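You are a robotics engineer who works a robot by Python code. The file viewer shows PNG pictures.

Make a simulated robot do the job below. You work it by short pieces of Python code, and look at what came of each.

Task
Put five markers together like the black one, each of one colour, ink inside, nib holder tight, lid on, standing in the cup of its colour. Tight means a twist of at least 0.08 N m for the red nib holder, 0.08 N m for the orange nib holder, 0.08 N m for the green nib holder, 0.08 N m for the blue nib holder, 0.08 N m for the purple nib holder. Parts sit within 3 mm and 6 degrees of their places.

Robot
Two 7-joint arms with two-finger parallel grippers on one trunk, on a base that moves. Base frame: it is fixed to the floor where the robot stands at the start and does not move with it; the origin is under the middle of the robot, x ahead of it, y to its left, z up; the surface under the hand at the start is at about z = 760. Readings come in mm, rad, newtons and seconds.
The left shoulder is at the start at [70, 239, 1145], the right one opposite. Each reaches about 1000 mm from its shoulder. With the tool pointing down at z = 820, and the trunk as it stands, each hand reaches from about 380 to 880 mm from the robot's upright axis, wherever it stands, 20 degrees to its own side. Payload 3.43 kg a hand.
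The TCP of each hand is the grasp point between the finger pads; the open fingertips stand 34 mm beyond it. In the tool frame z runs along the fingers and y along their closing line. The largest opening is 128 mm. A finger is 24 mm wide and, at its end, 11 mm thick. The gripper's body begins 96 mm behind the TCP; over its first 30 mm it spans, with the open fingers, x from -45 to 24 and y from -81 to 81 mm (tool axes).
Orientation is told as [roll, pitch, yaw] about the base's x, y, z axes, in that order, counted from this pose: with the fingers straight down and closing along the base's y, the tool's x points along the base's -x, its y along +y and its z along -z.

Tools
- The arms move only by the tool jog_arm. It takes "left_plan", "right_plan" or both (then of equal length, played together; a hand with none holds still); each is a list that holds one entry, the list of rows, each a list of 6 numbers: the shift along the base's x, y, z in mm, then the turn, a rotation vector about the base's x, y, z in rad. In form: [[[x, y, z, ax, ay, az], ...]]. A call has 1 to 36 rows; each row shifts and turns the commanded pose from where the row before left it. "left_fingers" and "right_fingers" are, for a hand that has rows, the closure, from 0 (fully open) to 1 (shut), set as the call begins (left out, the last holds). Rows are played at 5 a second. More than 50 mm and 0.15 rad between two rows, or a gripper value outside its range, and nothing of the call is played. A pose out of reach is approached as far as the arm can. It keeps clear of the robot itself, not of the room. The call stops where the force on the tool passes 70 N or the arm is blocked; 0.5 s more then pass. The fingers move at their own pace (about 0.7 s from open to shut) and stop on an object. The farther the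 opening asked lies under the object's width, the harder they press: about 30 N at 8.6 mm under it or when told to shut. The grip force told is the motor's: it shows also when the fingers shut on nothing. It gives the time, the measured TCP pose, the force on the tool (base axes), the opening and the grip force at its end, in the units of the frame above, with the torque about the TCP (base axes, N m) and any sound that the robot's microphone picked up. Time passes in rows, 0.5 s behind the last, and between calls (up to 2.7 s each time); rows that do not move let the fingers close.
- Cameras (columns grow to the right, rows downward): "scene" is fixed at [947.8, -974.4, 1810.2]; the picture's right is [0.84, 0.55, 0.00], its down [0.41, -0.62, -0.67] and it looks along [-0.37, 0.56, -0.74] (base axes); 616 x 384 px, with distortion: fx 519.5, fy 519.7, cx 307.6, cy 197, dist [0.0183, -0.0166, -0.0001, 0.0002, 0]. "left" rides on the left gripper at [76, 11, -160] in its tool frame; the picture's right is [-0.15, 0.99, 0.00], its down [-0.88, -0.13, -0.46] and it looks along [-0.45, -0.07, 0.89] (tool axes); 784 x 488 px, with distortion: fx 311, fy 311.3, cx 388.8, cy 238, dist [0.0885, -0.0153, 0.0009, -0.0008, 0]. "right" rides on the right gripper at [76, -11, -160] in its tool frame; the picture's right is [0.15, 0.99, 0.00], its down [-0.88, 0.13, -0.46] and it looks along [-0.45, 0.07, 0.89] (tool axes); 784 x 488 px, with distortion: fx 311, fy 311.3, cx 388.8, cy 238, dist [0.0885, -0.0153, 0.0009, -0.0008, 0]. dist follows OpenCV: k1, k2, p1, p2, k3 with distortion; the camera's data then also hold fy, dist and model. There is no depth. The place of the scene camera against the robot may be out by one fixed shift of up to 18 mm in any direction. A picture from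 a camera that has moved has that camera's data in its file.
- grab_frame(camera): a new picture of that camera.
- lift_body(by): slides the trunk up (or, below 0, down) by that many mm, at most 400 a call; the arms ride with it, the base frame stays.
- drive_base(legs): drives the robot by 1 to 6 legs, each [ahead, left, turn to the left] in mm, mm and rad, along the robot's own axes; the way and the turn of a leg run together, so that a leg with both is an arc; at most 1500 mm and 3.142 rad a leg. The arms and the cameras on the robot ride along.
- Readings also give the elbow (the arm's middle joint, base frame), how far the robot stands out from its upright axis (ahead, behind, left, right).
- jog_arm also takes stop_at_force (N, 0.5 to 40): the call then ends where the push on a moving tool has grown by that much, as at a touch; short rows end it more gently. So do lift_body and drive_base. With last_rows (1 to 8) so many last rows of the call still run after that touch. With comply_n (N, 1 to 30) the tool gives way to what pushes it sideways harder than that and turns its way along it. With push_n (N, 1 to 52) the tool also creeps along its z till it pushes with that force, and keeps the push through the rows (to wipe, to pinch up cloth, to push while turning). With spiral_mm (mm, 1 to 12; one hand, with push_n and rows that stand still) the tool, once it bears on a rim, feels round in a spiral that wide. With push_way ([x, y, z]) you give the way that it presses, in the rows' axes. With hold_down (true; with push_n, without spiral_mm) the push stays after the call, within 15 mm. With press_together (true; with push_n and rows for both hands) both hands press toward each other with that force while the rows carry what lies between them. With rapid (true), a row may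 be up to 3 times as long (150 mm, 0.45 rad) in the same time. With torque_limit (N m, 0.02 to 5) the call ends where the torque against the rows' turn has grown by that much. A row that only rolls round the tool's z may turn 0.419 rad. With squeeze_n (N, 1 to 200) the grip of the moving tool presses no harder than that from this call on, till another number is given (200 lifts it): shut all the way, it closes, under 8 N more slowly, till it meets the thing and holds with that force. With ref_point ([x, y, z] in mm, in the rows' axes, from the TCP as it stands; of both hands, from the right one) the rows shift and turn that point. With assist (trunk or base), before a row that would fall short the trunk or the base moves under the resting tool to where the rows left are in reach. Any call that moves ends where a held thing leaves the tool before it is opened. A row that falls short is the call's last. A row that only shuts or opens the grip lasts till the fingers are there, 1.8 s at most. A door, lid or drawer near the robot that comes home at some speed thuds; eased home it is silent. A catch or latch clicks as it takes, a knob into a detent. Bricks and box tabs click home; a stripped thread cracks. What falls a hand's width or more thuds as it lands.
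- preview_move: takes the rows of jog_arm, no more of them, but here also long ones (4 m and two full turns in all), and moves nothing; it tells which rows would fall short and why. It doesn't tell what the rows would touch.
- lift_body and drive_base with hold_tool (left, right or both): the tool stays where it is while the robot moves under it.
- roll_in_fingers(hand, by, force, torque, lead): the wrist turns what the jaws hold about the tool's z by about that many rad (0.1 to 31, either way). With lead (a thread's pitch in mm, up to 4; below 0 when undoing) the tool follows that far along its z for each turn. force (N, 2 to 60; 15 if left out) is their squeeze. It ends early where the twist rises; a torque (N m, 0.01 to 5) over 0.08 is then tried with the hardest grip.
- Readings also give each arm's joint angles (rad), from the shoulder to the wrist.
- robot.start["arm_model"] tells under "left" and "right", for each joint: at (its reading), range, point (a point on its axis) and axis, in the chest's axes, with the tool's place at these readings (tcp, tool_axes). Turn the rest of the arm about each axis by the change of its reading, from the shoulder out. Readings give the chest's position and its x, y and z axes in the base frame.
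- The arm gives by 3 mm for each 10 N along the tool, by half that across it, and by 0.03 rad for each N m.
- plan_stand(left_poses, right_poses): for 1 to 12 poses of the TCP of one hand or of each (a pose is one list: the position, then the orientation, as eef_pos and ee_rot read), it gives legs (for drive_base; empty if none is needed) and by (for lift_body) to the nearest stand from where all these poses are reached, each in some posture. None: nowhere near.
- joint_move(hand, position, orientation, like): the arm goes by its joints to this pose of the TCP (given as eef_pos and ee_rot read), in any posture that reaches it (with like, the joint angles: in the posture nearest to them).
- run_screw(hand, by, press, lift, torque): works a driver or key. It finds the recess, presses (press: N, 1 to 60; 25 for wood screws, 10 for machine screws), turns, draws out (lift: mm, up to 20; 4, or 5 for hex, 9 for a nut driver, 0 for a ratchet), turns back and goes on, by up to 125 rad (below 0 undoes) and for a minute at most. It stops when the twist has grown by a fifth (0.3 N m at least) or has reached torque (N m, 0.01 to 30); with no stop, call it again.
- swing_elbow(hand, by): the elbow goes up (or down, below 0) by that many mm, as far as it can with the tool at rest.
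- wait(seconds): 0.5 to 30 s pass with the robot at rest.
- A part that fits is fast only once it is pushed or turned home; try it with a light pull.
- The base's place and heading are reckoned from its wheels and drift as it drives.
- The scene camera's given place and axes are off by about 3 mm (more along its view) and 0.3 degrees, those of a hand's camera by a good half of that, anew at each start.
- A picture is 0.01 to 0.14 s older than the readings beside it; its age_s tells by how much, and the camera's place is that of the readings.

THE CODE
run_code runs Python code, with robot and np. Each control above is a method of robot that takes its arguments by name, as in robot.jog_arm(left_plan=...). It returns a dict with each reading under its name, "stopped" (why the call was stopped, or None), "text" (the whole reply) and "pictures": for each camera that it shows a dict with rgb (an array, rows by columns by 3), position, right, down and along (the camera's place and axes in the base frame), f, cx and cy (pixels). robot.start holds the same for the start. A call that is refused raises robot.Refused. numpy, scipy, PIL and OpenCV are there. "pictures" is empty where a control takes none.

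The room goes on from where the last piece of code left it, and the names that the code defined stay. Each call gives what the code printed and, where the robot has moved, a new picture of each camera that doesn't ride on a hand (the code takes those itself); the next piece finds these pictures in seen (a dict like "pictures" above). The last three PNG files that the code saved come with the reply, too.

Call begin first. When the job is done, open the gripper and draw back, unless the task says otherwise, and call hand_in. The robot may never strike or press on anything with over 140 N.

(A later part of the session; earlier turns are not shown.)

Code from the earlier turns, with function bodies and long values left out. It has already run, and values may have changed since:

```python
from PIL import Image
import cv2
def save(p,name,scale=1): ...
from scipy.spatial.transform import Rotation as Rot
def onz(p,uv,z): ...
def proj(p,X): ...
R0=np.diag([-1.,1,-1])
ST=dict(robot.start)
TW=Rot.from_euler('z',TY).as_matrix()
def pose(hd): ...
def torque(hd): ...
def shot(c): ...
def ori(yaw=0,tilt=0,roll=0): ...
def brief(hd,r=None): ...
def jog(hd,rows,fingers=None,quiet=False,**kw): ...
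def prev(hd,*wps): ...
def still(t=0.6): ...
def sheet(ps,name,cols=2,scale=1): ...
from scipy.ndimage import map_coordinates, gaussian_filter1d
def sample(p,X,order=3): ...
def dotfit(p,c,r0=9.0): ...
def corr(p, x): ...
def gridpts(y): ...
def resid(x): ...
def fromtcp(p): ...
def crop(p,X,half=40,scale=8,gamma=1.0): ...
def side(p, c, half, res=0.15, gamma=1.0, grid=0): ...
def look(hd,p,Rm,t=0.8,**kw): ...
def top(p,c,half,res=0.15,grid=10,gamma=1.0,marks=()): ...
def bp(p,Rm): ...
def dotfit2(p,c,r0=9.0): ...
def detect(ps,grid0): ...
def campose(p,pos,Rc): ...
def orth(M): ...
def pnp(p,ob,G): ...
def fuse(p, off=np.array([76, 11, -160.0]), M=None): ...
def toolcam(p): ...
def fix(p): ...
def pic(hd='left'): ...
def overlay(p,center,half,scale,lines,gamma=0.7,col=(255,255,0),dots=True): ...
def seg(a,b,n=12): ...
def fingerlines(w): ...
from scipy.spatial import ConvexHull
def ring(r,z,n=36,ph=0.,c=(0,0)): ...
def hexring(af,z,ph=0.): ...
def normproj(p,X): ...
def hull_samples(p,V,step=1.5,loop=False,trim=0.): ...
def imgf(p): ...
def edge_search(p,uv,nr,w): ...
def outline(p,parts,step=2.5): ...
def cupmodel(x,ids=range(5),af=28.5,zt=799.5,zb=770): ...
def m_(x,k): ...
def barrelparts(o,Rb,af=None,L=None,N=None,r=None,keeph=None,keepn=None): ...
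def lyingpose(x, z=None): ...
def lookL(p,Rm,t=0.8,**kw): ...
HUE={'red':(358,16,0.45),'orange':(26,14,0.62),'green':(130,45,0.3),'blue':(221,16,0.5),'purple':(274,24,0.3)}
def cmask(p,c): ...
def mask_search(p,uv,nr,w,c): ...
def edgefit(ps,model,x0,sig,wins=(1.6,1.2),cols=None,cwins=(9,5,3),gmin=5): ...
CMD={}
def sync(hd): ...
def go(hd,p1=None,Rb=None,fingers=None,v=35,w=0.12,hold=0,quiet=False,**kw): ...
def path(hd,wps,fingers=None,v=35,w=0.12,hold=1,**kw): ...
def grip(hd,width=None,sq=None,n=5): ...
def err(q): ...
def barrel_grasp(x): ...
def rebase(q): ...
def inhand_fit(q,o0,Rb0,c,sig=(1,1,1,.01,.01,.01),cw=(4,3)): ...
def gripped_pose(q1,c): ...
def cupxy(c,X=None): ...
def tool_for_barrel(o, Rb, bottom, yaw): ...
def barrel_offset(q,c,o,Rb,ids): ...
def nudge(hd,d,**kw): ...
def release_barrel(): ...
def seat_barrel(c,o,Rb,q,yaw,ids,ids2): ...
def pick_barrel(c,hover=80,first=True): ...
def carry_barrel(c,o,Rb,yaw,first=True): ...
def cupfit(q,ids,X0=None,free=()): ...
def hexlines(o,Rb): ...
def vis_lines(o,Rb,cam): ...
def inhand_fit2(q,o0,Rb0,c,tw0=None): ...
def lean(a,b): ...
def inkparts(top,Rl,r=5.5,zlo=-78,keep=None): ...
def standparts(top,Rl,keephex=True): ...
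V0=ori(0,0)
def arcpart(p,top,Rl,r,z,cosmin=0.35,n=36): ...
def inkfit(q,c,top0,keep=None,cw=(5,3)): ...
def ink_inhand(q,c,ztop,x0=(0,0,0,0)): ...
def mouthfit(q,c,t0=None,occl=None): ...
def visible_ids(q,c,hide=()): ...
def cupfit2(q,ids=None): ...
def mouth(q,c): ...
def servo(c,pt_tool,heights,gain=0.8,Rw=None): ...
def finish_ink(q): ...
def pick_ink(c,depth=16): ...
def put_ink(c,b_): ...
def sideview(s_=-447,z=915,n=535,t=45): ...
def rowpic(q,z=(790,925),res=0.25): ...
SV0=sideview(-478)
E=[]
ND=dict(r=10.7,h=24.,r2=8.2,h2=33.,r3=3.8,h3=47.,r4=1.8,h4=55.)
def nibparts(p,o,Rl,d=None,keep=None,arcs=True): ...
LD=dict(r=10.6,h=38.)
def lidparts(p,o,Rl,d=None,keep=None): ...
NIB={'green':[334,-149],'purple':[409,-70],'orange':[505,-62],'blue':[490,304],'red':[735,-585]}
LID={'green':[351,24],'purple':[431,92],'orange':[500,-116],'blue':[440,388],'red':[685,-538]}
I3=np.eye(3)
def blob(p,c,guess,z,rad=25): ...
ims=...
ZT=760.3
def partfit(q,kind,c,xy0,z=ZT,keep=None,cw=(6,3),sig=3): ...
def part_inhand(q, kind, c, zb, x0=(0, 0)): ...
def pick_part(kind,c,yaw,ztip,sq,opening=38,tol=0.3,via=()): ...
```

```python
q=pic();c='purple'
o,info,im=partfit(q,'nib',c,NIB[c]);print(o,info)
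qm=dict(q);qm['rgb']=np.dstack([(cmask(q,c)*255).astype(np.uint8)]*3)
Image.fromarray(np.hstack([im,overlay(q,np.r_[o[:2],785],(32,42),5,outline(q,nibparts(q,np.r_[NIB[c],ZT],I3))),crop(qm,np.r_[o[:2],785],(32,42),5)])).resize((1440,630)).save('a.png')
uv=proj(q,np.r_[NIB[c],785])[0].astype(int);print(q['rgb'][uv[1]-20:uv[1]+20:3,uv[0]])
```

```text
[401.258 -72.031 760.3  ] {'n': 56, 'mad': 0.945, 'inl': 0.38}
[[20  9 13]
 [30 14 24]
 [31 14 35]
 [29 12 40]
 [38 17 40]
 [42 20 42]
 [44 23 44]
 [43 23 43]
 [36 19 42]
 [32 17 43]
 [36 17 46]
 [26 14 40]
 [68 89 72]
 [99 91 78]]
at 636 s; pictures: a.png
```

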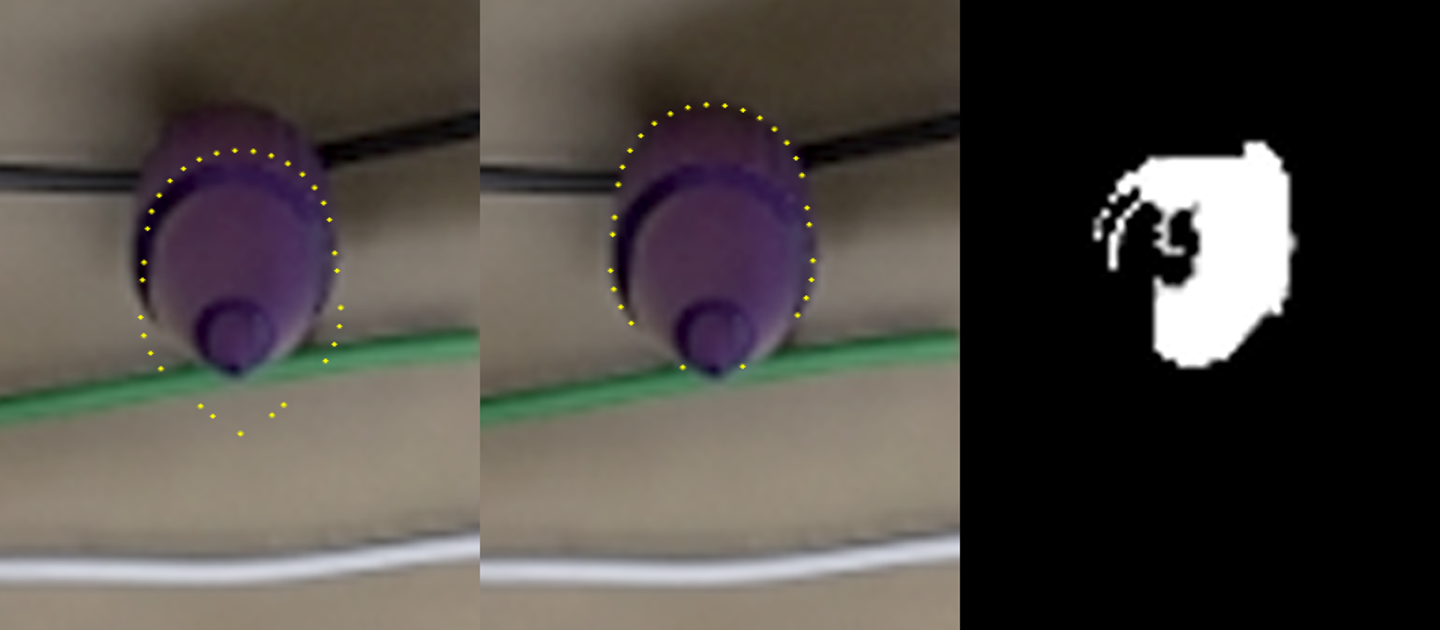

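```python
HUE['purple']=(290,42,0.28)
def gradimg(p):
    if 'gx' not in p:
        im=cv2.GaussianBlur(np.log(imgf(p)+12),(0,0),0.7)
        p['gx']=cv2.Sobel(im,cv2.CV_32F,1,0,ksize=1);p['gy']=cv2.Sobel(im,cv2.CV_32F,0,1,ksize=1)
    return p['gx'],p['gy']
def gridsearch(p,parts,rng,step=0.3):
    Xs=[];Ns=[]
    for V,keep,loop in parts:
        I,J,F=hull_samples(p,V,loop=loop);X=V[I]*(1-F[:,None])+V[J]*F[:,None]
        if keep is not None:
            k=keep(X,I,J,F);I,J,X=I[k],J[k],X[k]
        if len(X)==0: continue
        tg=proj(p,X+(V[J]-V[I])*0.01)-proj(p,X);tg/=np.linalg.norm(tg,axis=1)[:,None]+1e-12
        Xs.append(X);Ns.append(np.c_[tg[:,1],-tg[:,0]])
    X=np.vstack(Xs);N=np.vstack(Ns);gx,gy=gradimg(p)
    a=np.arange(-rng,rng+1e-6,step);Dg=np.array([[i,j,0] for i in a for j in a])
    uv=proj(p,(X[None]+Dg[:,None]).reshape(-1,3));Nn=np.tile(N,(len(Dg),1))
    g=np.stack([map_coordinates(gx[...,k],[uv[:,1],uv[:,0]],order=1)*Nn[:,0]+map_coordinates(gy[...,k],[uv[:,1],uv[:,0]],order=1)*Nn[:,1] for k in range(3)],1)
    sc=np.sqrt(np.linalg.norm(g,axis=1)).reshape(len(Dg),-1).mean(1)
    return Dg[sc.argmax()]
def partmodel(p,kind,o,Rl,keep=None):
    if kind=='lid': return lidparts(p,o,Rl,keep=keep)
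    return nibparts(p,o,Rl,keep=keep)+[(ring(ND['r3'],ND['h3'],16)@Rl.T+o,None,True)]
def partfit(q,kind,c,xy0,z=ZT,keep=None,cw=None,rng=4):
    d=gridsearch(q,partmodel(q,kind,np.r_[xy0[:2],z],I3,keep),rng)
    f=lambda x,k:partmodel(q,kind,np.r_[x[:2],z],I3,keep)
    x,info=edgefit(q,f,np.array(xy0[:2])+d[:2],[2,2],wins=(1.2,1.0),gmin=2)
    return np.r_[x,z],info,overlay(q,np.r_[x,z+25],(32,42),5,outline(q,f(x,0)))
def part_inhand(q,kind,c,zb,x0=(0,0)):
    pt=toolcam(q);Rl=np.diag([1.,-1,-1])
    keep=lambda L:np.abs(L[:,1])<8.5
    f=lambda x,k:partmodel(pt,kind,np.r_[x[:2],zb],Rl,keep)
    d=gridsearch(pt,f(np.array(x0,float),0),2.1)
    x,info=edgefit(pt,f,np.array(x0)+[d[0],0],[2,.3],wins=(1.2,1.0),gmin=2)
    return np.r_[x,zb],info,overlay(pt,(392,222),(32,42),5,outline(pt,f(x,0)))
def pick_part(kind,c,yaw,ztip,sq,opening=38,tol=0.3,via=(),approach=True,rng=5):
    xy=np.array((NIB if kind=='nib' else LID)[c],float);Rg=ori(yaw,0);p0,Ra=CMD['left']
    if approach: path('left',list(via)+[(np.r_[xy,930],Rg),(np.r_[xy,862],Rg)],fingers=1-50/128)
    still();q=pic();err(q)
    o,info,im1=partfit(q,kind,c,xy,rng=rng);print('hover',xy,o,info)
    Image.fromarray(im1).save('pick.png')
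    assert info['inl']>0.7
    rebase(q);go('left',np.r_[o[:2],855],Rg,v=8,hold=3,fingers=1-opening/128,quiet=True)
    r=go('left',np.r_[o[:2],ztip+34],Rg,v=6,hold=1,stop_at_force=4,quiet=True);assert not r['stopped']
    zs=[]
    for it in range(4):
        still();q=pic();zs.append(q['tcp'][2]-CMD['left'][0][2])
        o,info,im2=partfit(q,kind,c,o,rng=3);d=o-q['tcp'];print('  low',d.round(2),info)
        dt=q['Rt'].T@d
        if abs(dt[0])<tol and abs(dt[1])<0.6 or it==3: break
        nudge('left',np.r_[0.7*d[:2],0],hold=1,quiet=True)
    (NIB if kind=='nib' else LID)[c]=o[:2]
    grip('left',sq=sq,n=8);brief('left');q=pic();zs.append(q['tcp'][2]-CMD['left'][0][2])
    assert 19.5<ST['left_grip_width']<22.5
    zb=CMD['left'][0][2]+np.mean(zs)-ZT
    r=nudge('left',[0,0,20],v=4,stop_at_force=6,quiet=True);assert not r['stopped']
    nudge('left',[0,0,80],v=25,hold=1,quiet=True);still();q=pic()
    b,info,im3=part_inhand(q,kind,c,zb);print('inhand',b,info)
    Image.fromarray(np.hstack([im1,im2,im3])).save('pick.png')
    return b
b_=pick_part('nib','purple',180,766,12,approach=False)
```

```text
fused-cmd [ 2.43  0.31 -0.52] [0.31 0.22 0.11]
hover [406.673 -71.847] [406.975 -72.034 760.3  ] {'n': 74, 'mad': 0.226, 'inl': 0.86}
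  low [ -0.16   0.04 -41.29] {'n': 108, 'mad': 0.455, 'inl': 0.59}
left t=643.6 p=[406.3 -72.7 801.7] rpy=[  -0.06   -0.06 -179.85] F=[-0.   0.4 -0.7] T=[0.006 0.029 0.02 ] w=21.4 gf=10.8
inhand [-0.727  0.031 41.52 ] {'n': 68, 'mad': 0.36, 'inl': 0.56}
at 647 s; pictures: scene, pick.png
```

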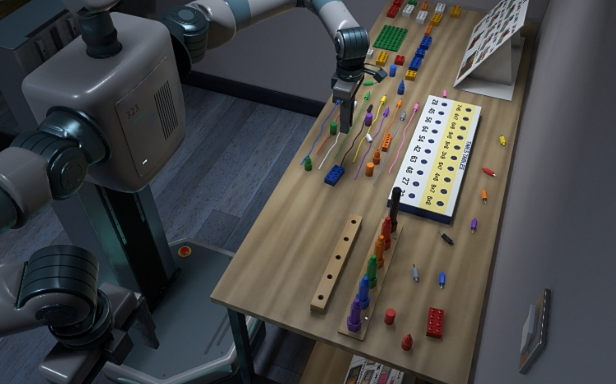

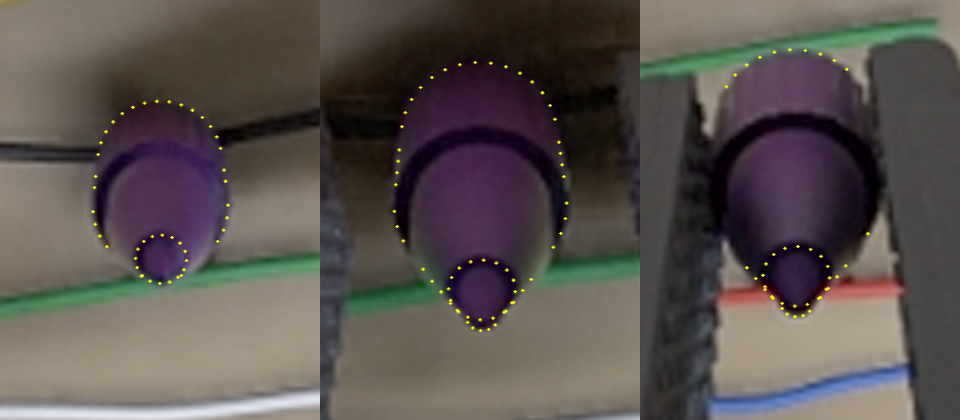

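```python
b_=np.array([-0.5,0.0,41.5])
def carry_to(c,b_,zbottom,yaw=180,via=()):
    Rg=ori(yaw,0);p0,Ra=CMD['left'];tgt=np.r_[cupxy(c)[:2],zbottom+b_[2]]
    path('left',[(np.r_[p0[:2],1000],Ra)]+list(via)+[([520,min(-250,tgt[1]+60),1000],Rg),(np.r_[tgt[:2],1000],Rg),(tgt,Rg)]);still()
CUP=np.array([608.1,-477.7,0.4,-0.0055])
carry_to('purple',b_,905)
d,q=servo('purple',b_,[27,18])
print(np.degrees(Rot.from_matrix(q['Rt']@R0).as_euler('xyz')))
Image.fromarray(crop(q,(389,190),(110,80),5,0.7)).save('a.png')
nudge('left',[-0.7*d[0],-0.7*d[1],0],hold=1,quiet=True)
r=nudge('left',[0,0,-(d[2]-4)],v=2,stop_at_force=3)
assert not r['stopped']
d,q=servo('purple',b_,[])
nudge('left',[-0.7*d[0],-0.7*d[1],0],hold=1,quiet=True)
r=nudge('left',[0,0,-(d[2]+9)],v=1,stop_at_force=3);still()
d,q=servo('purple',b_,[]);print(ST['left_mean force'])
Image.fromarray(crop(q,(389,190),(110,80),5,0.7)).save('b.png')
```

```text
off [-0.36  0.43 39.87] {'n': 161, 'mad': 0.187, 'inl': 0.8}
  off [-0.47 -0.08 28.07] {'n': 171, 'mad': 0.179, 'inl': 0.8}
  off [-1.05  0.52 17.67] {'n': 176, 'mad': 0.165, 'inl': 0.83}
[  -0.074   -0.032 -179.833]
left t=660.2 p=[ 607.9 -598.3  909.7] rpy=[  -0.06   -0.06 -179.85] F=[ 0.5 -0.2 -1. ] T=[ 0.01  -0.002 -0.04 ] w=21.4 gf=10.9 {"left joints allow a turn about the tool's z of": [4.189, -1.745]}
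  off [-0.27  0.13  3.35] {'n': 188, 'mad': 0.122, 'inl': 0.85}
left t=663.1 p=[ 608.1 -599.   904.9] rpy=[  -0.06   -0.06 -179.85] F=[-0.4 -0.1 -0.3] T=[0.012 0.008 0.   ] w=21.4 gf=10.6 STOPPED: stopped in row 9 (left hand): the force on the tool changed by as much as was asked; the commanded pose now lies on the row's line, as far along as the tool got {"left joints allow a turn about the tool's z of": [4.189, -1.745], 'stopped in row 9 (left hand)': "the force on the tool changed by as much as was asked; the commanded pose now lies on the row's line, as far along as the tool got"}
  off [ 0.51 -0.17 -1.02] {'n': 190, 'mad': 0.184, 'inl': 0.84}
[0.19, -0.2, 0.83]
at 664 s; pictures: scene, a.png, b.png
```

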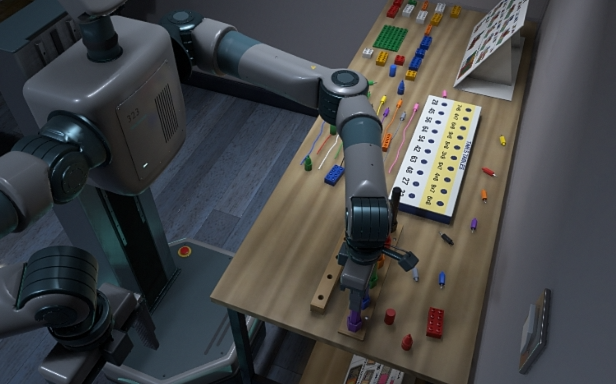

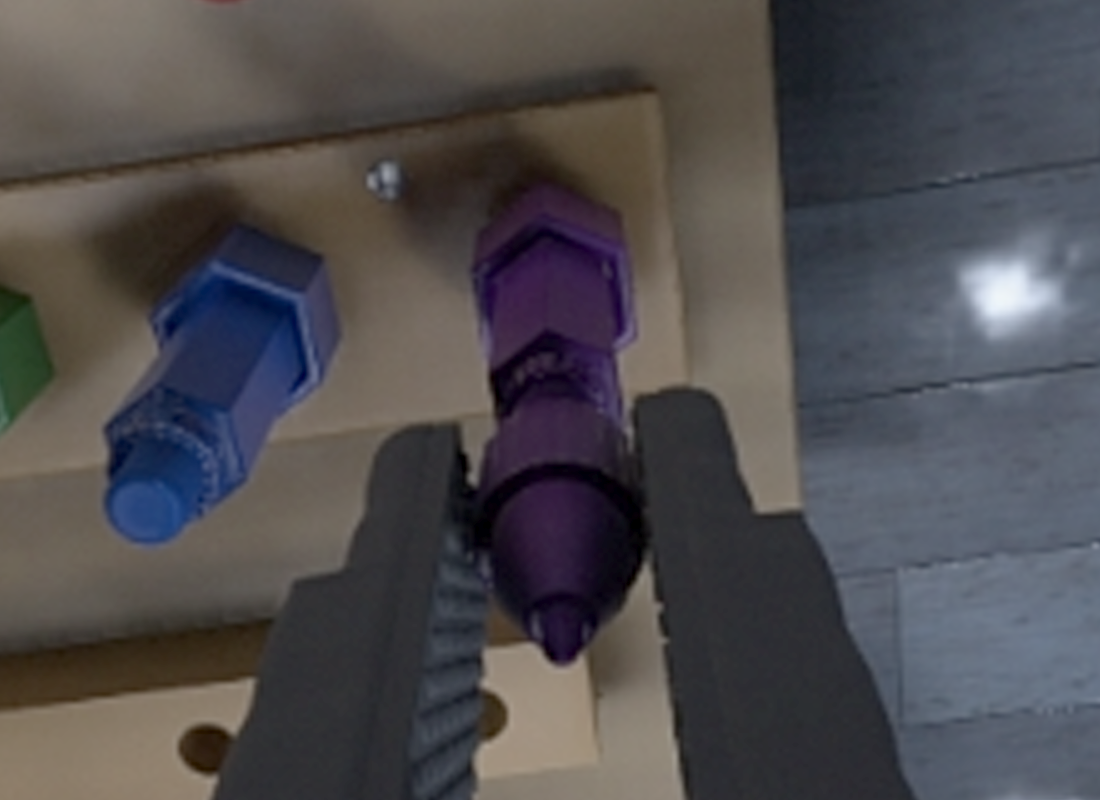

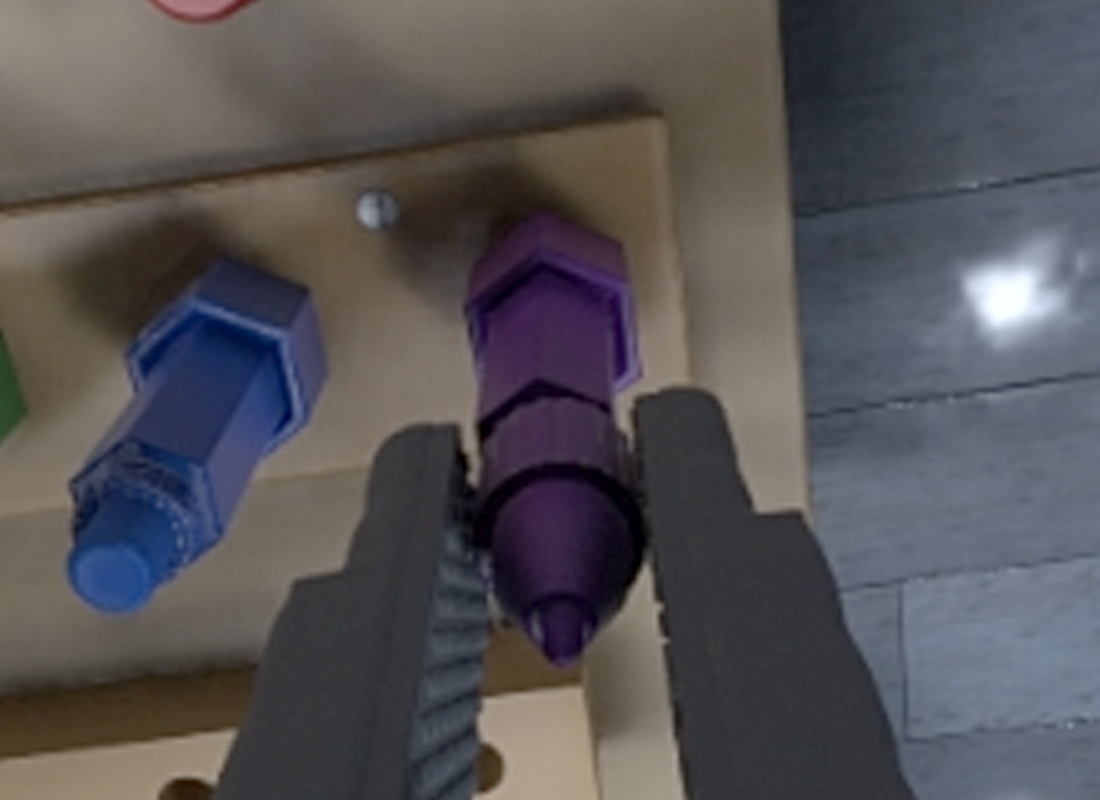

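```python
def snd(r): return [l for l in r['text'].split('\n') if any(w in l.lower() for w in('sound','heard','click','crack','thud','micro'))]
def turn(ang,step=0.2,push=3,tl=0.07,**kw):
    n=int(np.ceil(abs(ang)/step));rows=[[0,0,0,0,0,-ang/n]]*n
    a={}
    if push: a['push_n']=push
    if tl: a['torque_limit']=tl
    r=jog('left',rows,quiet=True,**a,**kw);sync('left')
    brief('left');print('   ',r['stopped'],snd(r));return r
r=jog('left',[[0.]*6]*6,push_n=4);print(r['text'])
d,q=servo('purple',b_,[])
for i in range(3):
    r=turn(1.0,0.15)
    if r['stopped']: break
d,q=servo('purple',b_,[])
Image.fromarray(crop(q,(389,190),(110,80),5,0.7)).save('b.png')
```

```text
left t=665.0 p=[ 610.4 -598.9  905.5] rpy=[  -0.17   -0.06 -179.85] F=[ 0.6 -0.2  4.9] T=[ 0.067  0.027 -0.02 ] w=21.4 gf=11.4 {'left_mean force': [-0.14, -0.32, 3.62], 'right_mean force': [-0.02, -0.35, 0.15], "left joints allow a turn about the tool's z of": [4.189, -1.745]}
t: 665.0
left_eef_pos: [720.0, -461.4, 905.5]
left_ee_rot: [-0.003, -0.001, -2.933]
left_wrist_force: [0.6, -0.1, 4.9]
left_mean force: [-0.14, -0.32, 3.62]
left_wrist_torque: [0.06, 0.04, -0.02]
left_grip_width: 21.4
left_gripper_force: 11.4
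left_joint angles: [1.546, -0.079, -1.557, 1.129, -1.604, 1.574, 1.213]
left_elbow: [507.2, -192.4, 1143.0]
right_eef_pos: [551.4, -880.2, 1103.3]
right_ee_rot: [0.003, 0.002, 0.206]
right_wrist_force: [-0.4, -0.2, 0.1]
right_mean force: [-0.02, -0.35, 0.15]
right_wrist_torque: [0.01, -0.02, -0.06]
right_grip_width: 128.1
right_gripper_force: 0.1
right_joint angles: [-0.037, 1.787, 0.408, 2.046, -1.201, 1.789, -2.576]
right_elbow: [290.7, -1084.1, 1258.5]
left joints allow a turn about the tool's z of: [4.189, -1.745]
trunk travel left (down, up): [-634.0, 306.0]
robot x, y, heading: [57.4, -464.5, 0.206]
stands out: [749.0, 299.0, 301.0, 738.0]
chest position: [61.3, -466.2, 1153.3]
chest axes: [[0.9794, 0.202, -0.0031], [-0.202, 0.9794, 0.0024], [0.0035, -0.0017, 1.0]]
  off [ 0.37 -0.62 -1.3 ] {'n': 191, 'mad': 0.192, 'inl': 0.84}
left t=667.0 p=[ 610.4 -598.9  905.5] rpy=[ -0.06  -0.23 122.96] F=[-0.4 -0.4  5. ] T=[ 0.069 -0.014  0.02 ] w=21.4 gf=10.7
    None []
left t=669.0 p=[ 609.6 -598.9  901.2] rpy=[ 0.29  0.11 65.26] F=[-1.   0.6  3.5] T=[0.058 0.08  0.08 ] w=21.4 gf=10.7
    None []
left t=671.0 p=[ 609.1 -597.9  900.8] rpy=[0.06 0.34 7.85] F=[-1.1  0.6  2.4] T=[0.087 0.074 0.01 ] w=21.4 gf=10.9
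    None []
  off [ 1.04 -0.02 -5.44] {'n': 209, 'mad': 0.11, 'inl': 0.92}
at 671 s; pictures: scene, b.png
```

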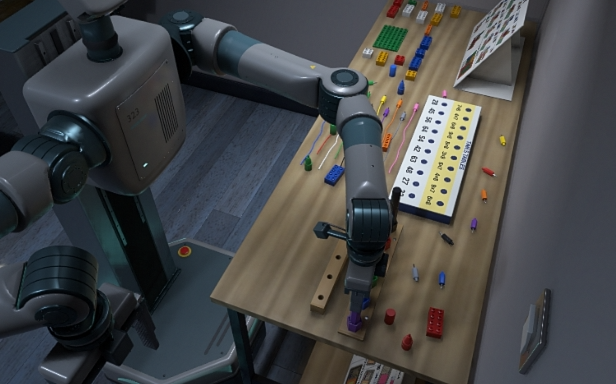

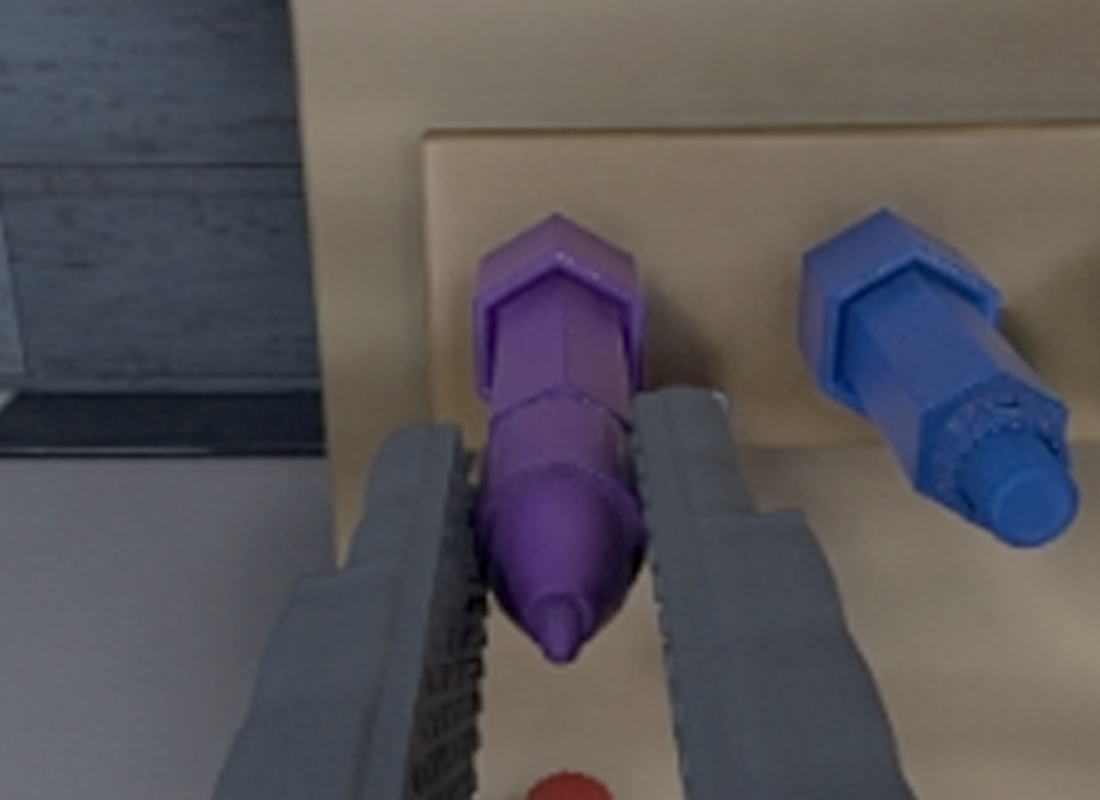

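```python
def tq(n=8):
    T=[];F=[]
    for i in range(n):
        still(0.5);T.append(torque('left'));F.append(TW.T@np.array(ST['left_mean force']))
    return np.mean(T,0),np.mean(F,0)
AX=np.array([0,0,41.5])
def regrip(c,yaw=265,ztcp=None,sq=12):
    grip('left',31,n=3)
    q=pic();m,info=mouth(q,c);d=q['tcp']-m;rebase(q)
    y0=np.degrees(np.arctan2(-q['Rt'][1,0],-q['Rt'][0,0]));y0=(y0+80)%360-80
    p1=q['tcp']+np.r_[-0.8*d[:2],0 if ztcp is None else ztcp-864.8-d[2]]
    Rm=ori(y0,0);go('left',p1,Rm,quiet=True)
    n=int(np.ceil(abs(np.radians(yaw-y0))/0.35));a=np.radians(yaw-y0)/n
    jog('left',[[0,0,0,0,0,a]]*n+[[0.]*6],quiet=True);CMD['left']=(p1,ori(yaw,0))
    return d
d=regrip('purple',180);still();d,q=servo('purple',AX,[])
Image.fromarray(crop(q,(389,200),(60,70),7,0.7)).save('a.png')
T0,F0=tq(10);print('zero',T0,F0)
```

```text
off [-0.17  0.27 -6.51] {'n': 195, 'mad': 0.137, 'inl': 0.88}
zero [-0.001  0.001  0.016] [-0.045  0.108  0.082]
at 681 s; pictures: scene, a.png
```

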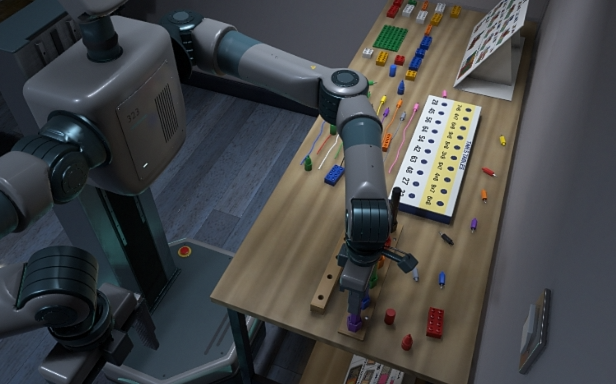

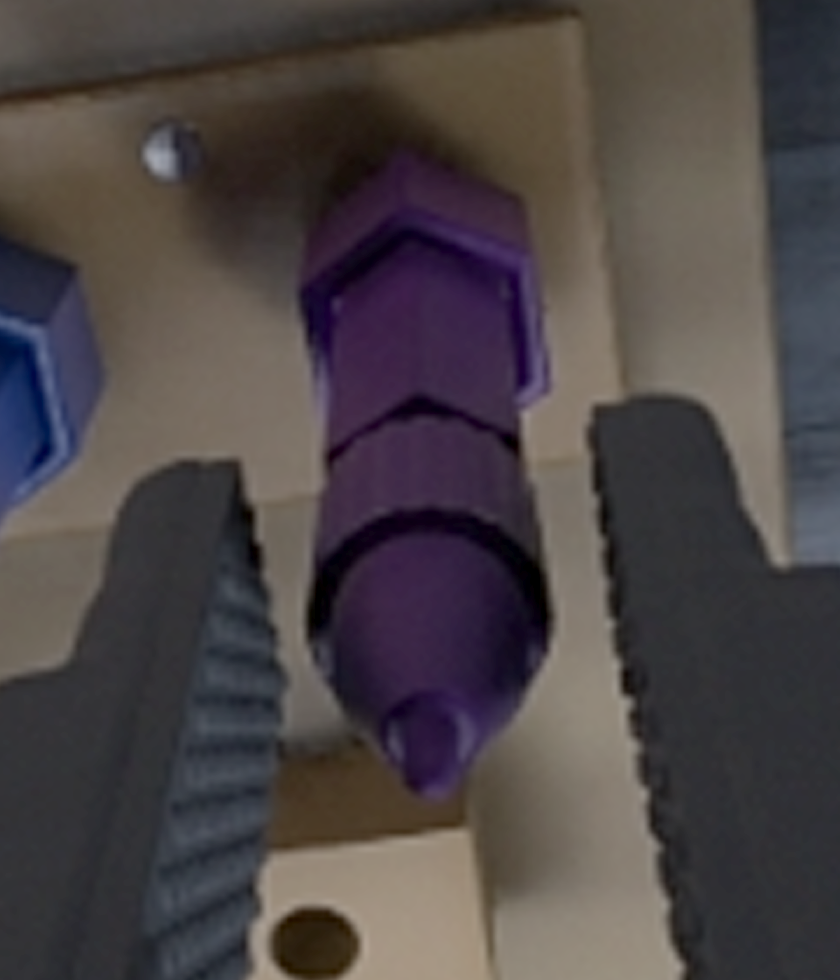

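```python
def yawnow():
    R_=pose('left')[1];y=np.degrees(np.arctan2(-R_[1,0],-R_[0,0]));return (y+80)%360-80
def wind(yaw):
    a=np.radians(yaw-yawnow());n=int(np.ceil(abs(a)/0.35))
    jog('left',[[0,0,0,0,0,a/n]]*n+[[0.]*6],quiet=True);sync('left')
wind(262);grip('left',sq=12,n=6);brief('left')
for i in range(5):
    r=turn(1.05,0.15,push=2)
    if r['stopped']: break
print(tq(6))
d,q=servo('purple',AX,[])
```

```text
left t=684.2 p=[ 609.8 -598.6  900.1] rpy=[ -0.23   0.   -97.86] F=[1.1 0.5 0.3] T=[-0.014 -0.069  0.   ] w=21.6 gf=11.4
left t=686.4 p=[ 609.7 -598.7  899.7] rpy=[  -0.17   -0.11 -157.96] F=[-0.8 -0.3  1.1] T=[-0.031  0.047  0.04 ] w=21.6 gf=11.8
    None []
left t=688.6 p=[ 609.4 -597.6  898.8] rpy=[  0.29  -0.17 142.09] F=[-1.2  0.7  3.7] T=[-0.007  0.063  0.02 ] w=21.6 gf=11.6
    None []
left t=690.8 p=[ 609.2 -597.8  898.4] rpy=[ 0.34 -0.06 81.99] F=[-1.2 -0.   3.1] T=[-0.062  0.095 -0.01 ] w=21.6 gf=11.7
    None []
left t=693.0 p=[ 609.4 -597.7  898.8] rpy=[ 0.11  0.17 21.72] F=[-0.3  0.2  2.7] T=[ 0.08  -0.007  0.03 ] w=21.6 gf=11.6
    None []
left t=695.2 p=[ 609.4 -597.8  898.4] rpy=[ -0.06   0.23 -38.9 ] F=[0.5 1.1 2.6] T=[ 0.059 -0.012  0.02 ] w=21.6 gf=11.6
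    None []
(array([ 0.063, -0.01 ,  0.017]), array([0.058, 0.727, 2.695]))
  off [ 0.79  0.17 -7.95] {'n': 115, 'mad': 0.127, 'inl': 0.92}
at 698 s; pictures: scene
```

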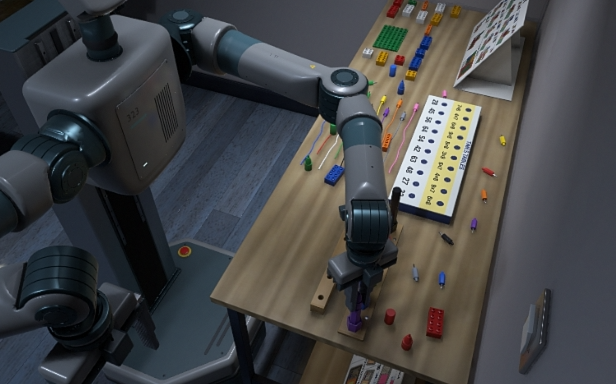

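```python
def rewind(yaw=262,sq=12):
    grip('left',31,n=3);wind(yaw);grip('left',sq=sq,n=6)
def run_down(maxstrokes=3,first=True):
    for s_ in range(maxstrokes):
        if first or s_: rewind()
        while yawnow()>15:
            r=turn(1.05,0.15,push=2,tl=0.06)
            if r['stopped']: return r
    return None
r=run_down(2)
print(tq(8))
```

```text
left t=707.0 p=[ 608.4 -597.9  897.7] rpy=[  -0.17    0.23 -158.19] F=[1.2 1.4 3.2] T=[ 0.041 -0.049  0.04 ] w=21.2 gf=11.5
    None []
left t=709.2 p=[ 608.1 -597.   896.9] rpy=[ -0.4   -0.23 141.46] F=[1.1 0.4 1.6] T=[ 0.086 -0.079  0.03 ] w=21.2 gf=11.4
    None []
left t=711.4 p=[ 608.1 -596.9  896.6] rpy=[ 0.   -0.23 81.3 ] F=[ 0.9 -0.6  1.3] T=[-0.019 -0.139  0.01 ] w=21.2 gf=11.7
    None []
left t=713.7 p=[ 608.1 -596.7  897.2] rpy=[ 0.06 -0.11 21.14] F=[-0.   0.3  3.2] T=[ 0.029 -0.006  0.04 ] w=21.4 gf=11.8
    None []
left t=715.9 p=[ 608.  -596.8  896.9] rpy=[  0.11  -0.   -39.13] F=[0.5 1.  2.3] T=[-0.005 -0.071  0.01 ] w=21.4 gf=11.3
    None []
left t=725.3 p=[ 607.4 -596.   894.6] rpy=[   0.     -0.06 -157.74] F=[1.  0.4 0.5] T=[-0.018 -0.037  0.02 ] w=21.1 gf=11.2
    None []
left t=727.5 p=[ 607.9 -596.3  894.2] rpy=[ -0.29  -0.17 141.98] F=[0.6 0.8 0.7] T=[ 0.058 -0.063  0.01 ] w=21.1 gf=11.0
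    None []
left t=729.7 p=[ 608.8 -597.5  893.4] rpy=[-0.06 -0.17 82.05] F=[1.1 0.9 1. ] T=[ 0.033 -0.038  0.02 ] w=21.1 gf=10.9
    None []
left t=731.9 p=[ 608.9 -597.5  893. ] rpy=[-0.17 -0.06 21.89] F=[ 1.2 -0.   1.8] T=[ 0.042 -0.091  0.05 ] w=21.1 gf=11.2
    None []
left t=734.1 p=[ 607.4 -597.1  892.7] rpy=[  0.23  -0.06 -38.27] F=[ 0.9 -0.6  0.3] T=[ 0.054 -0.083  0.01 ] w=21.1 gf=11.1
    None []
(array([ 0.057, -0.045,  0.031]), array([0.77 , 0.417, 0.666]))
at 738 s; pictures: scene
```

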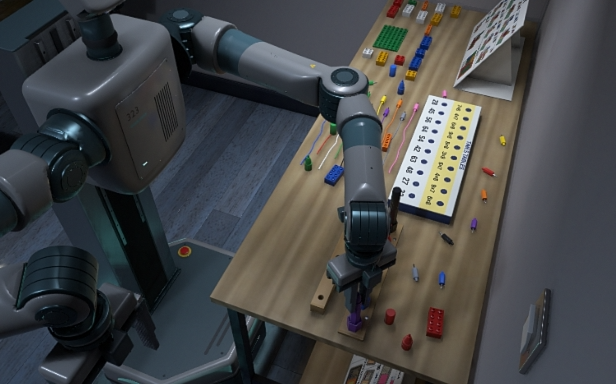

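```python
grip('left',36,n=3);wind(0);nudge('left',[0,0,70],v=20,quiet=True)
SV=sideview(-570,z=900,n=535,t=50)
Image.fromarray(np.hstack([side(SV,np.r_[cupxy(c)[:2],875],(20,45),0.1,0.7,5) for c in ('purple','blue')]+[side(SV0,[609.3,-297.6,875],(20,45),0.1,0.45,5)])).save('a.png')
```

```text
at 745 s; pictures: scene, a.png
```

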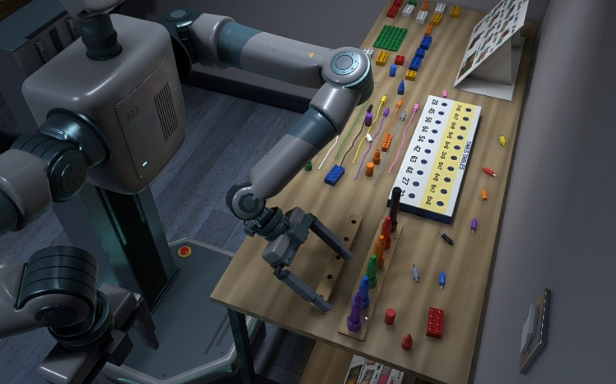

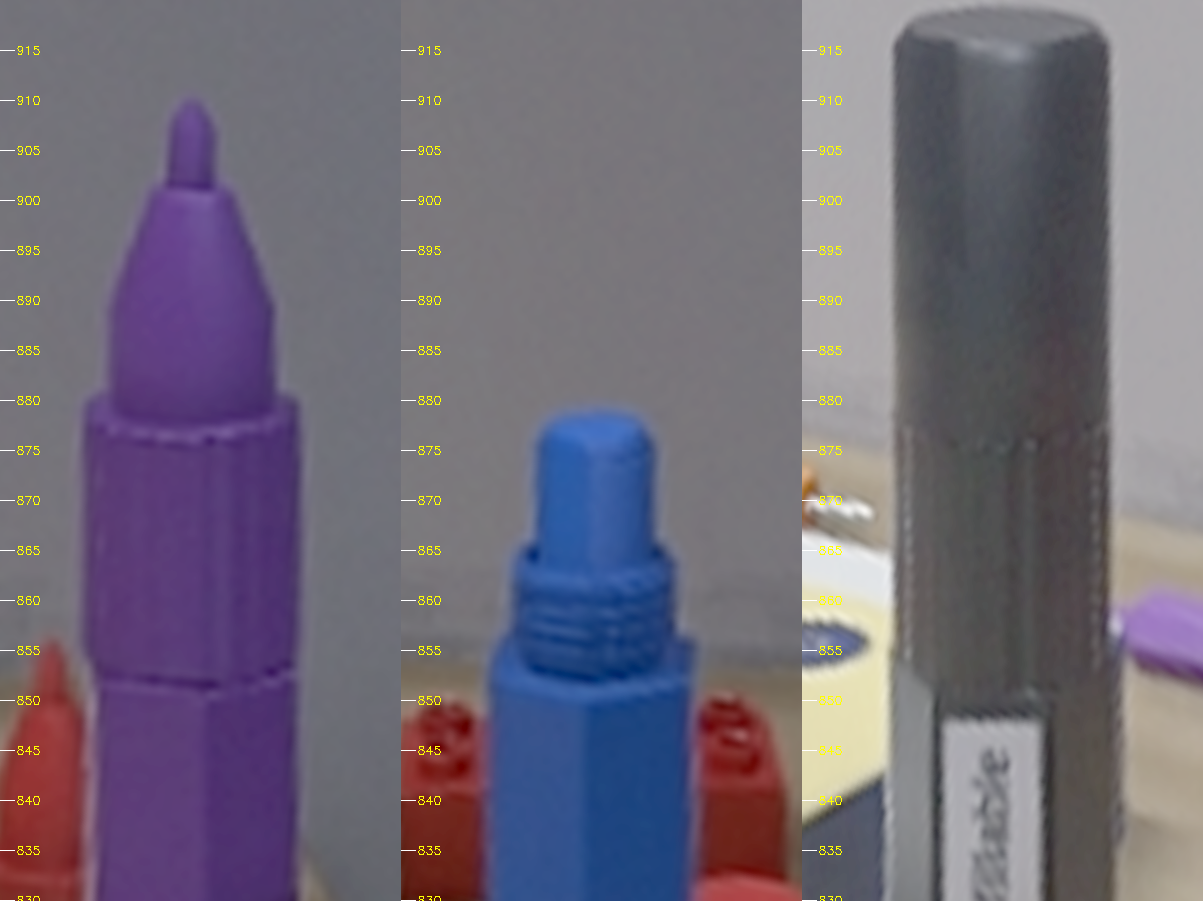

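```python
def goto_nib(c,ztcp=897.5):
    p0,Ra=CMD['left'];xy=cupxy(c)[:2]
    path('left',[(np.r_[p0[0]-10,p0[1],985],ori(0,10)),(np.r_[xy,985],ori(0,0)),(np.r_[xy,985],ori(90,0)),(np.r_[xy,985],ori(180,0)),(np.r_[xy,950],ori(180,0))],fingers=1-36/128);still()
    d,q=servo(c,AX,[ztcp-41.5-864.8+14,ztcp-41.5-864.8])
    if np.abs(d[:2]).max()>0.4: nudge('left',np.r_[-0.7*d[:2],0],hold=1,quiet=True)
goto_nib('purple')
T0,F0=tq(12);print('zero',T0,F0)
grip('left',sq=15,n=6);print('gripped',tq(6))
for i in range(4):
    r=turn(0.8,0.08,push=2,tl=0.06)
    print(tq(6))
    if r['stopped']: break
```

```text
off [-0.58  1.04 42.47] {'n': 158, 'mad': 0.193, 'inl': 0.79}
  off [-0.34  0.63  5.09] {'n': 186, 'mad': 0.128, 'inl': 0.84}
  off [ 0.09  0.13 -8.22] {'n': 198, 'mad': 0.127, 'inl': 0.87}
zero [ 0.     0.    -0.004] [ 0.064  0.022 -0.047]
gripped (array([-0.074, -0.002, -0.003]), array([-0.052, -0.558,  0.313]))
left t=773.4 p=[ 609.1 -598.8  898.7] rpy=[ -0.11  -0.4  134.01] F=[-2.2  0.3  1.3] T=[0.02  0.047 0.03 ] w=21.0 gf=13.7
    None []
(array([-0.002,  0.08 ,  0.012]), array([-0.926,  0.418,  0.437]))
left t=778.9 p=[ 608.6 -599.3  898.5] rpy=[ 0.11 -0.29 98.32] F=[ 0.2  1.1 -0.6] T=[0.024 0.015 0.06 ] w=21.0 gf=13.7 STOPPED: stopped in row 10 (left hand): the torque grew by the amount asked; the commanded pose is now the measured one {"left joints allow a turn about the tool's z of": [2.793, -3.491], 'stopped in row 10 (left hand)': 'the torque grew by the amount asked; the commanded pose is now the measured one'}
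left t=778.9 p=[ 608.6 -599.3  898.5] rpy=[ 0.11 -0.29 98.32] F=[ 0.2  1.1 -0.6] T=[0.024 0.015 0.06 ] w=21.0 gf=13.7
    stopped in row 10 (left hand): the torque grew by the amount asked; the commanded pose is now the measured one []
(array([ 0.001, -0.004, -0.01 ]), array([-0.213,  0.123,  0.432]))
at 782 s; pictures: scene
```

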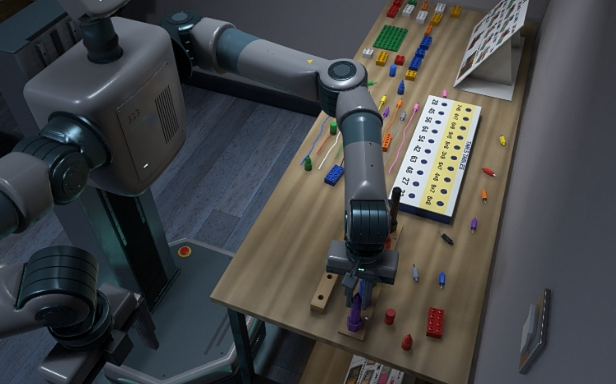

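```python
log=[]
for i in range(14):
    r=jog('left',[[0,0,0,0,0,-0.02]],quiet=True);t1=torque('left')[2]
    T,F=tq(6);log.append(T[2]);print(i,round(yawnow(),2),round(t1,3),T.round(3),F.round(1),snd(r))
    if T[2]>0.11: break
sync('left')
```

```text
0 97.29 0.0 [0.027 0.057 0.008] [-0.7  0.2  0.4] []
1 96.14 -0.01 [-0.014  0.057  0.   ] [-0.5 -0.1  0.5] []
2 95.0 0.0 [0.046 0.149 0.008] [-1.5  0.5  0.3] []
3 94.19 0.06 [ 0.042 -0.     0.042] [-0.1  1.2  0.4] []
4 92.7 0.1 [-0.032  0.075  0.098] [-1.5  1.   0.3] []
5 91.67 0.11 [ 0.023 -0.005  0.118] [0.1 1.7 0.4] []
at 804 s; pictures: scene
```

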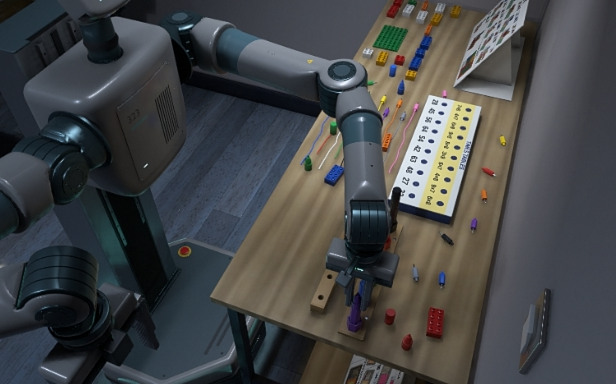

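```python
r=jog('left',[[0,0,0,0,0,-0.015]],quiet=True);T,F=tq(12);print(yawnow(),T,F,snd(r))
TORQ={'purple':T[2]}
def leave():
    r=grip('left',36,n=3);print(snd(r));sync('left');nudge('left',[0,0,75],v=20,quiet=True,stop_at_force=8)
leave()
b_=pick_part('nib','orange',90,766,12,via=[([520,-400,1000],ori(90,0)),([505,-150,1000],ori(90,0))])
```

```text
90.92840208726165 [-0.016  0.072  0.112] [-1.465  0.96   0.295] []
[]
  fused-cmd [ 0.3  -0.5   0.79] [ 0.16 -0.33  0.1 ]
hover [503.327 -63.177] [502.792 -62.796 760.3  ] {'n': 75, 'mad': 0.234, 'inl': 0.75}
  low [  1.29   0.57 -39.63] {'n': 108, 'mad': 0.31, 'inl': 0.79}
  low [  0.11   0.1  -39.45] {'n': 108, 'mad': 0.376, 'inl': 0.76}
left t=831.0 p=[503.  -62.6 799.1] rpy=[-0.17  0.17 90.01] F=[-0.1  0.4  0.3] T=[-0.02   0.004  0.04 ] w=21.1 gf=11.8
inhand [-0.553  0.056 39.298] {'n': 68, 'mad': 0.355, 'inl': 0.71}
at 835 s; pictures: scene, pick.png
```

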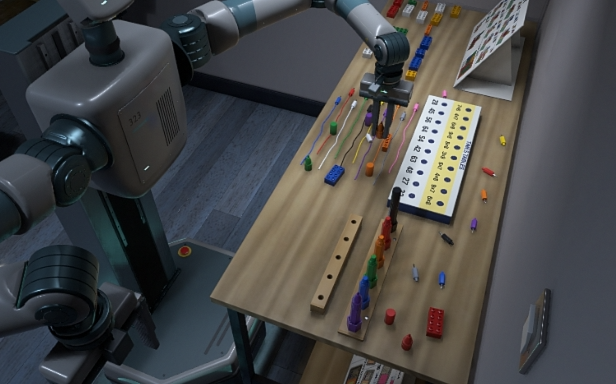

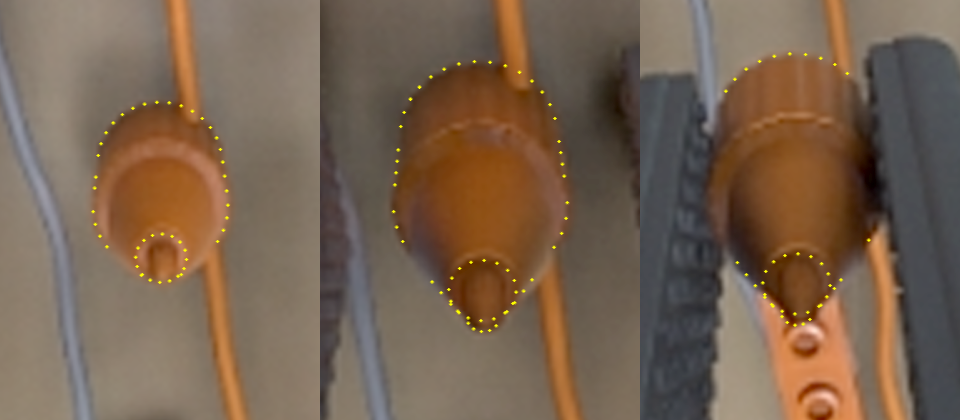

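```python
ND.update(r=10.85,h=24.,r2=8.35,h2=34.5,r3=4.1,h3=46.,r4=2.0,h4=55.2)
def partmodel(p,kind,o,Rl,keep=None):
    if kind=='lid': return lidparts(p,o,Rl,keep=keep)
    top=o+Rl[:,2]*0
    return nibparts(p,o,Rl,keep=keep)+[arcpart(p,o,Rl,ND['r3'],ND['h3'],0.0,20),arcpart(p,o,Rl,ND['r']-0.15,ND['h'],0.6,48)]
q=pic();b2,info,im=part_inhand(q,'nib','orange',b_[2]);print(b2,info)
pt=toolcam(q)
Image.fromarray(overlay(pt,(392,222),(25,38),12,outline(pt,partmodel(pt,'nib',b2,np.diag([1.,-1,-1]))))).save('a.png')
```

```text
[-0.583  0.097 39.298] {'n': 76, 'mad': 0.32, 'inl': 0.68}
at 835 s; pictures: a.png
```

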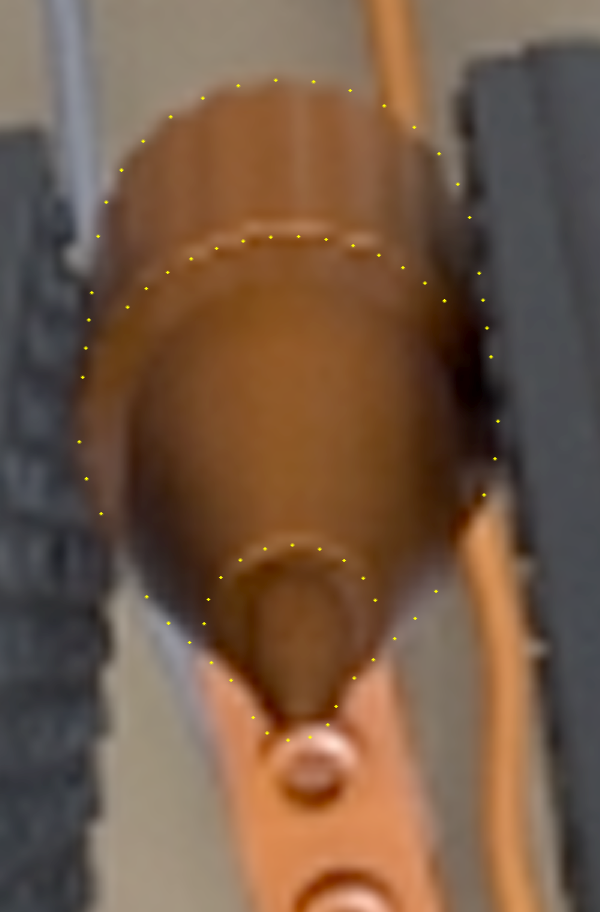

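```python
def barreltop(q,c):
    # neck-top centre from the barrel's own outline (ink sticking out)
    m,info=mouth(q,c);return m
def set_nib(c,b_,via=()):
    carry_to(c,b_,905,via=via)
    d,q=servo(c,b_,[27,18])
    nudge('left',[-0.7*d[0],-0.7*d[1],0],hold=1,quiet=True)
    r=nudge('left',[0,0,-(d[2]-3)],v=2,stop_at_force=3,quiet=True);assert not r['stopped']
    for it in range(3):
        still();d,q=servo(c,b_,[])
        if np.linalg.norm(d[:2])<0.35: break
        nudge('left',[-0.8*d[0],-0.8*d[1],0],hold=1,quiet=True)
    r=nudge('left',[0,0,-(d[2]+8)],v=1,stop_at_force=3,quiet=True);still()
    d,q=servo(c,b_,[]);print(ST['left_mean force'])
    Image.fromarray(crop(q,(389,200),(60,70),6,0.7)).save('set.png')
    for i in range(3):
        r=turn(1.05,0.15,push=3,tl=0.06)
        if r['stopped']: break
    d,q=servo(c,b_,[])
    return d
b_=np.array([-0.45,0,39.3])
d=set_nib('orange',b_)
```

```text
off [ 0.28 -1.11 38.53] {'n': 158, 'mad': 0.151, 'inl': 0.92}
  off [-0.19 -0.51 26.79] {'n': 172, 'mad': 0.179, 'inl': 0.87}
  off [ 0.34  0.08 18.48] {'n': 177, 'mad': 0.179, 'inl': 0.9}
  off [-0.03 -0.19  2.81] {'n': 191, 'mad': 0.178, 'inl': 0.89}
left t=850.3 p=[ 610.  -416.8  900.8] rpy=[ -0.06   0.11 179.86] F=[-0.2 -0.1  0.7] T=[-0.035  0.079 -0.01 ] w=21.1 gf=11.4 STOPPED: stopped in row 11 (left hand): the force on the tool changed by as much as was asked; the commanded pose now lies on the row's line, as far along as the tool got {"left joints allow a turn about the tool's z of": [4.189, -1.745], 'stopped in row 11 (left hand)': "the force on the tool changed by as much as was asked; the commanded pose now lies on the row's line, as far along as the tool got"}
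  off [ 0.39 -0.12 -3.99] {'n': 202, 'mad': 0.189, 'inl': 0.87}
[-0.68, -0.03, 0.14]
left t=853.2 p=[ 609.8 -416.6  900.4] rpy=[  0.23   0.17 119.58] F=[-0.2 -1.2  3. ] T=[-0.139  0.07   0.02 ] w=21.1 gf=11.8
    None []
left t=855.4 p=[ 610.3 -417.8  899.8] rpy=[ 0.34  0.17 59.47] F=[-1.6  0.3  3. ] T=[-0.057  0.022 -0.03 ] w=21.1 gf=11.7
    None []
left t=857.6 p=[ 610.5 -418.   899.5] rpy=[ 0.23  0.23 -0.4 ] F=[-1.4 -0.3  2.4] T=[0.005 0.071 0.04 ] w=21.1 gf=11.6
    None []
  off [ 1.16 -0.06 -5.39] {'n': 193, 'mad': 0.123, 'inl': 0.93}
at 858 s; pictures: scene, set.png
```

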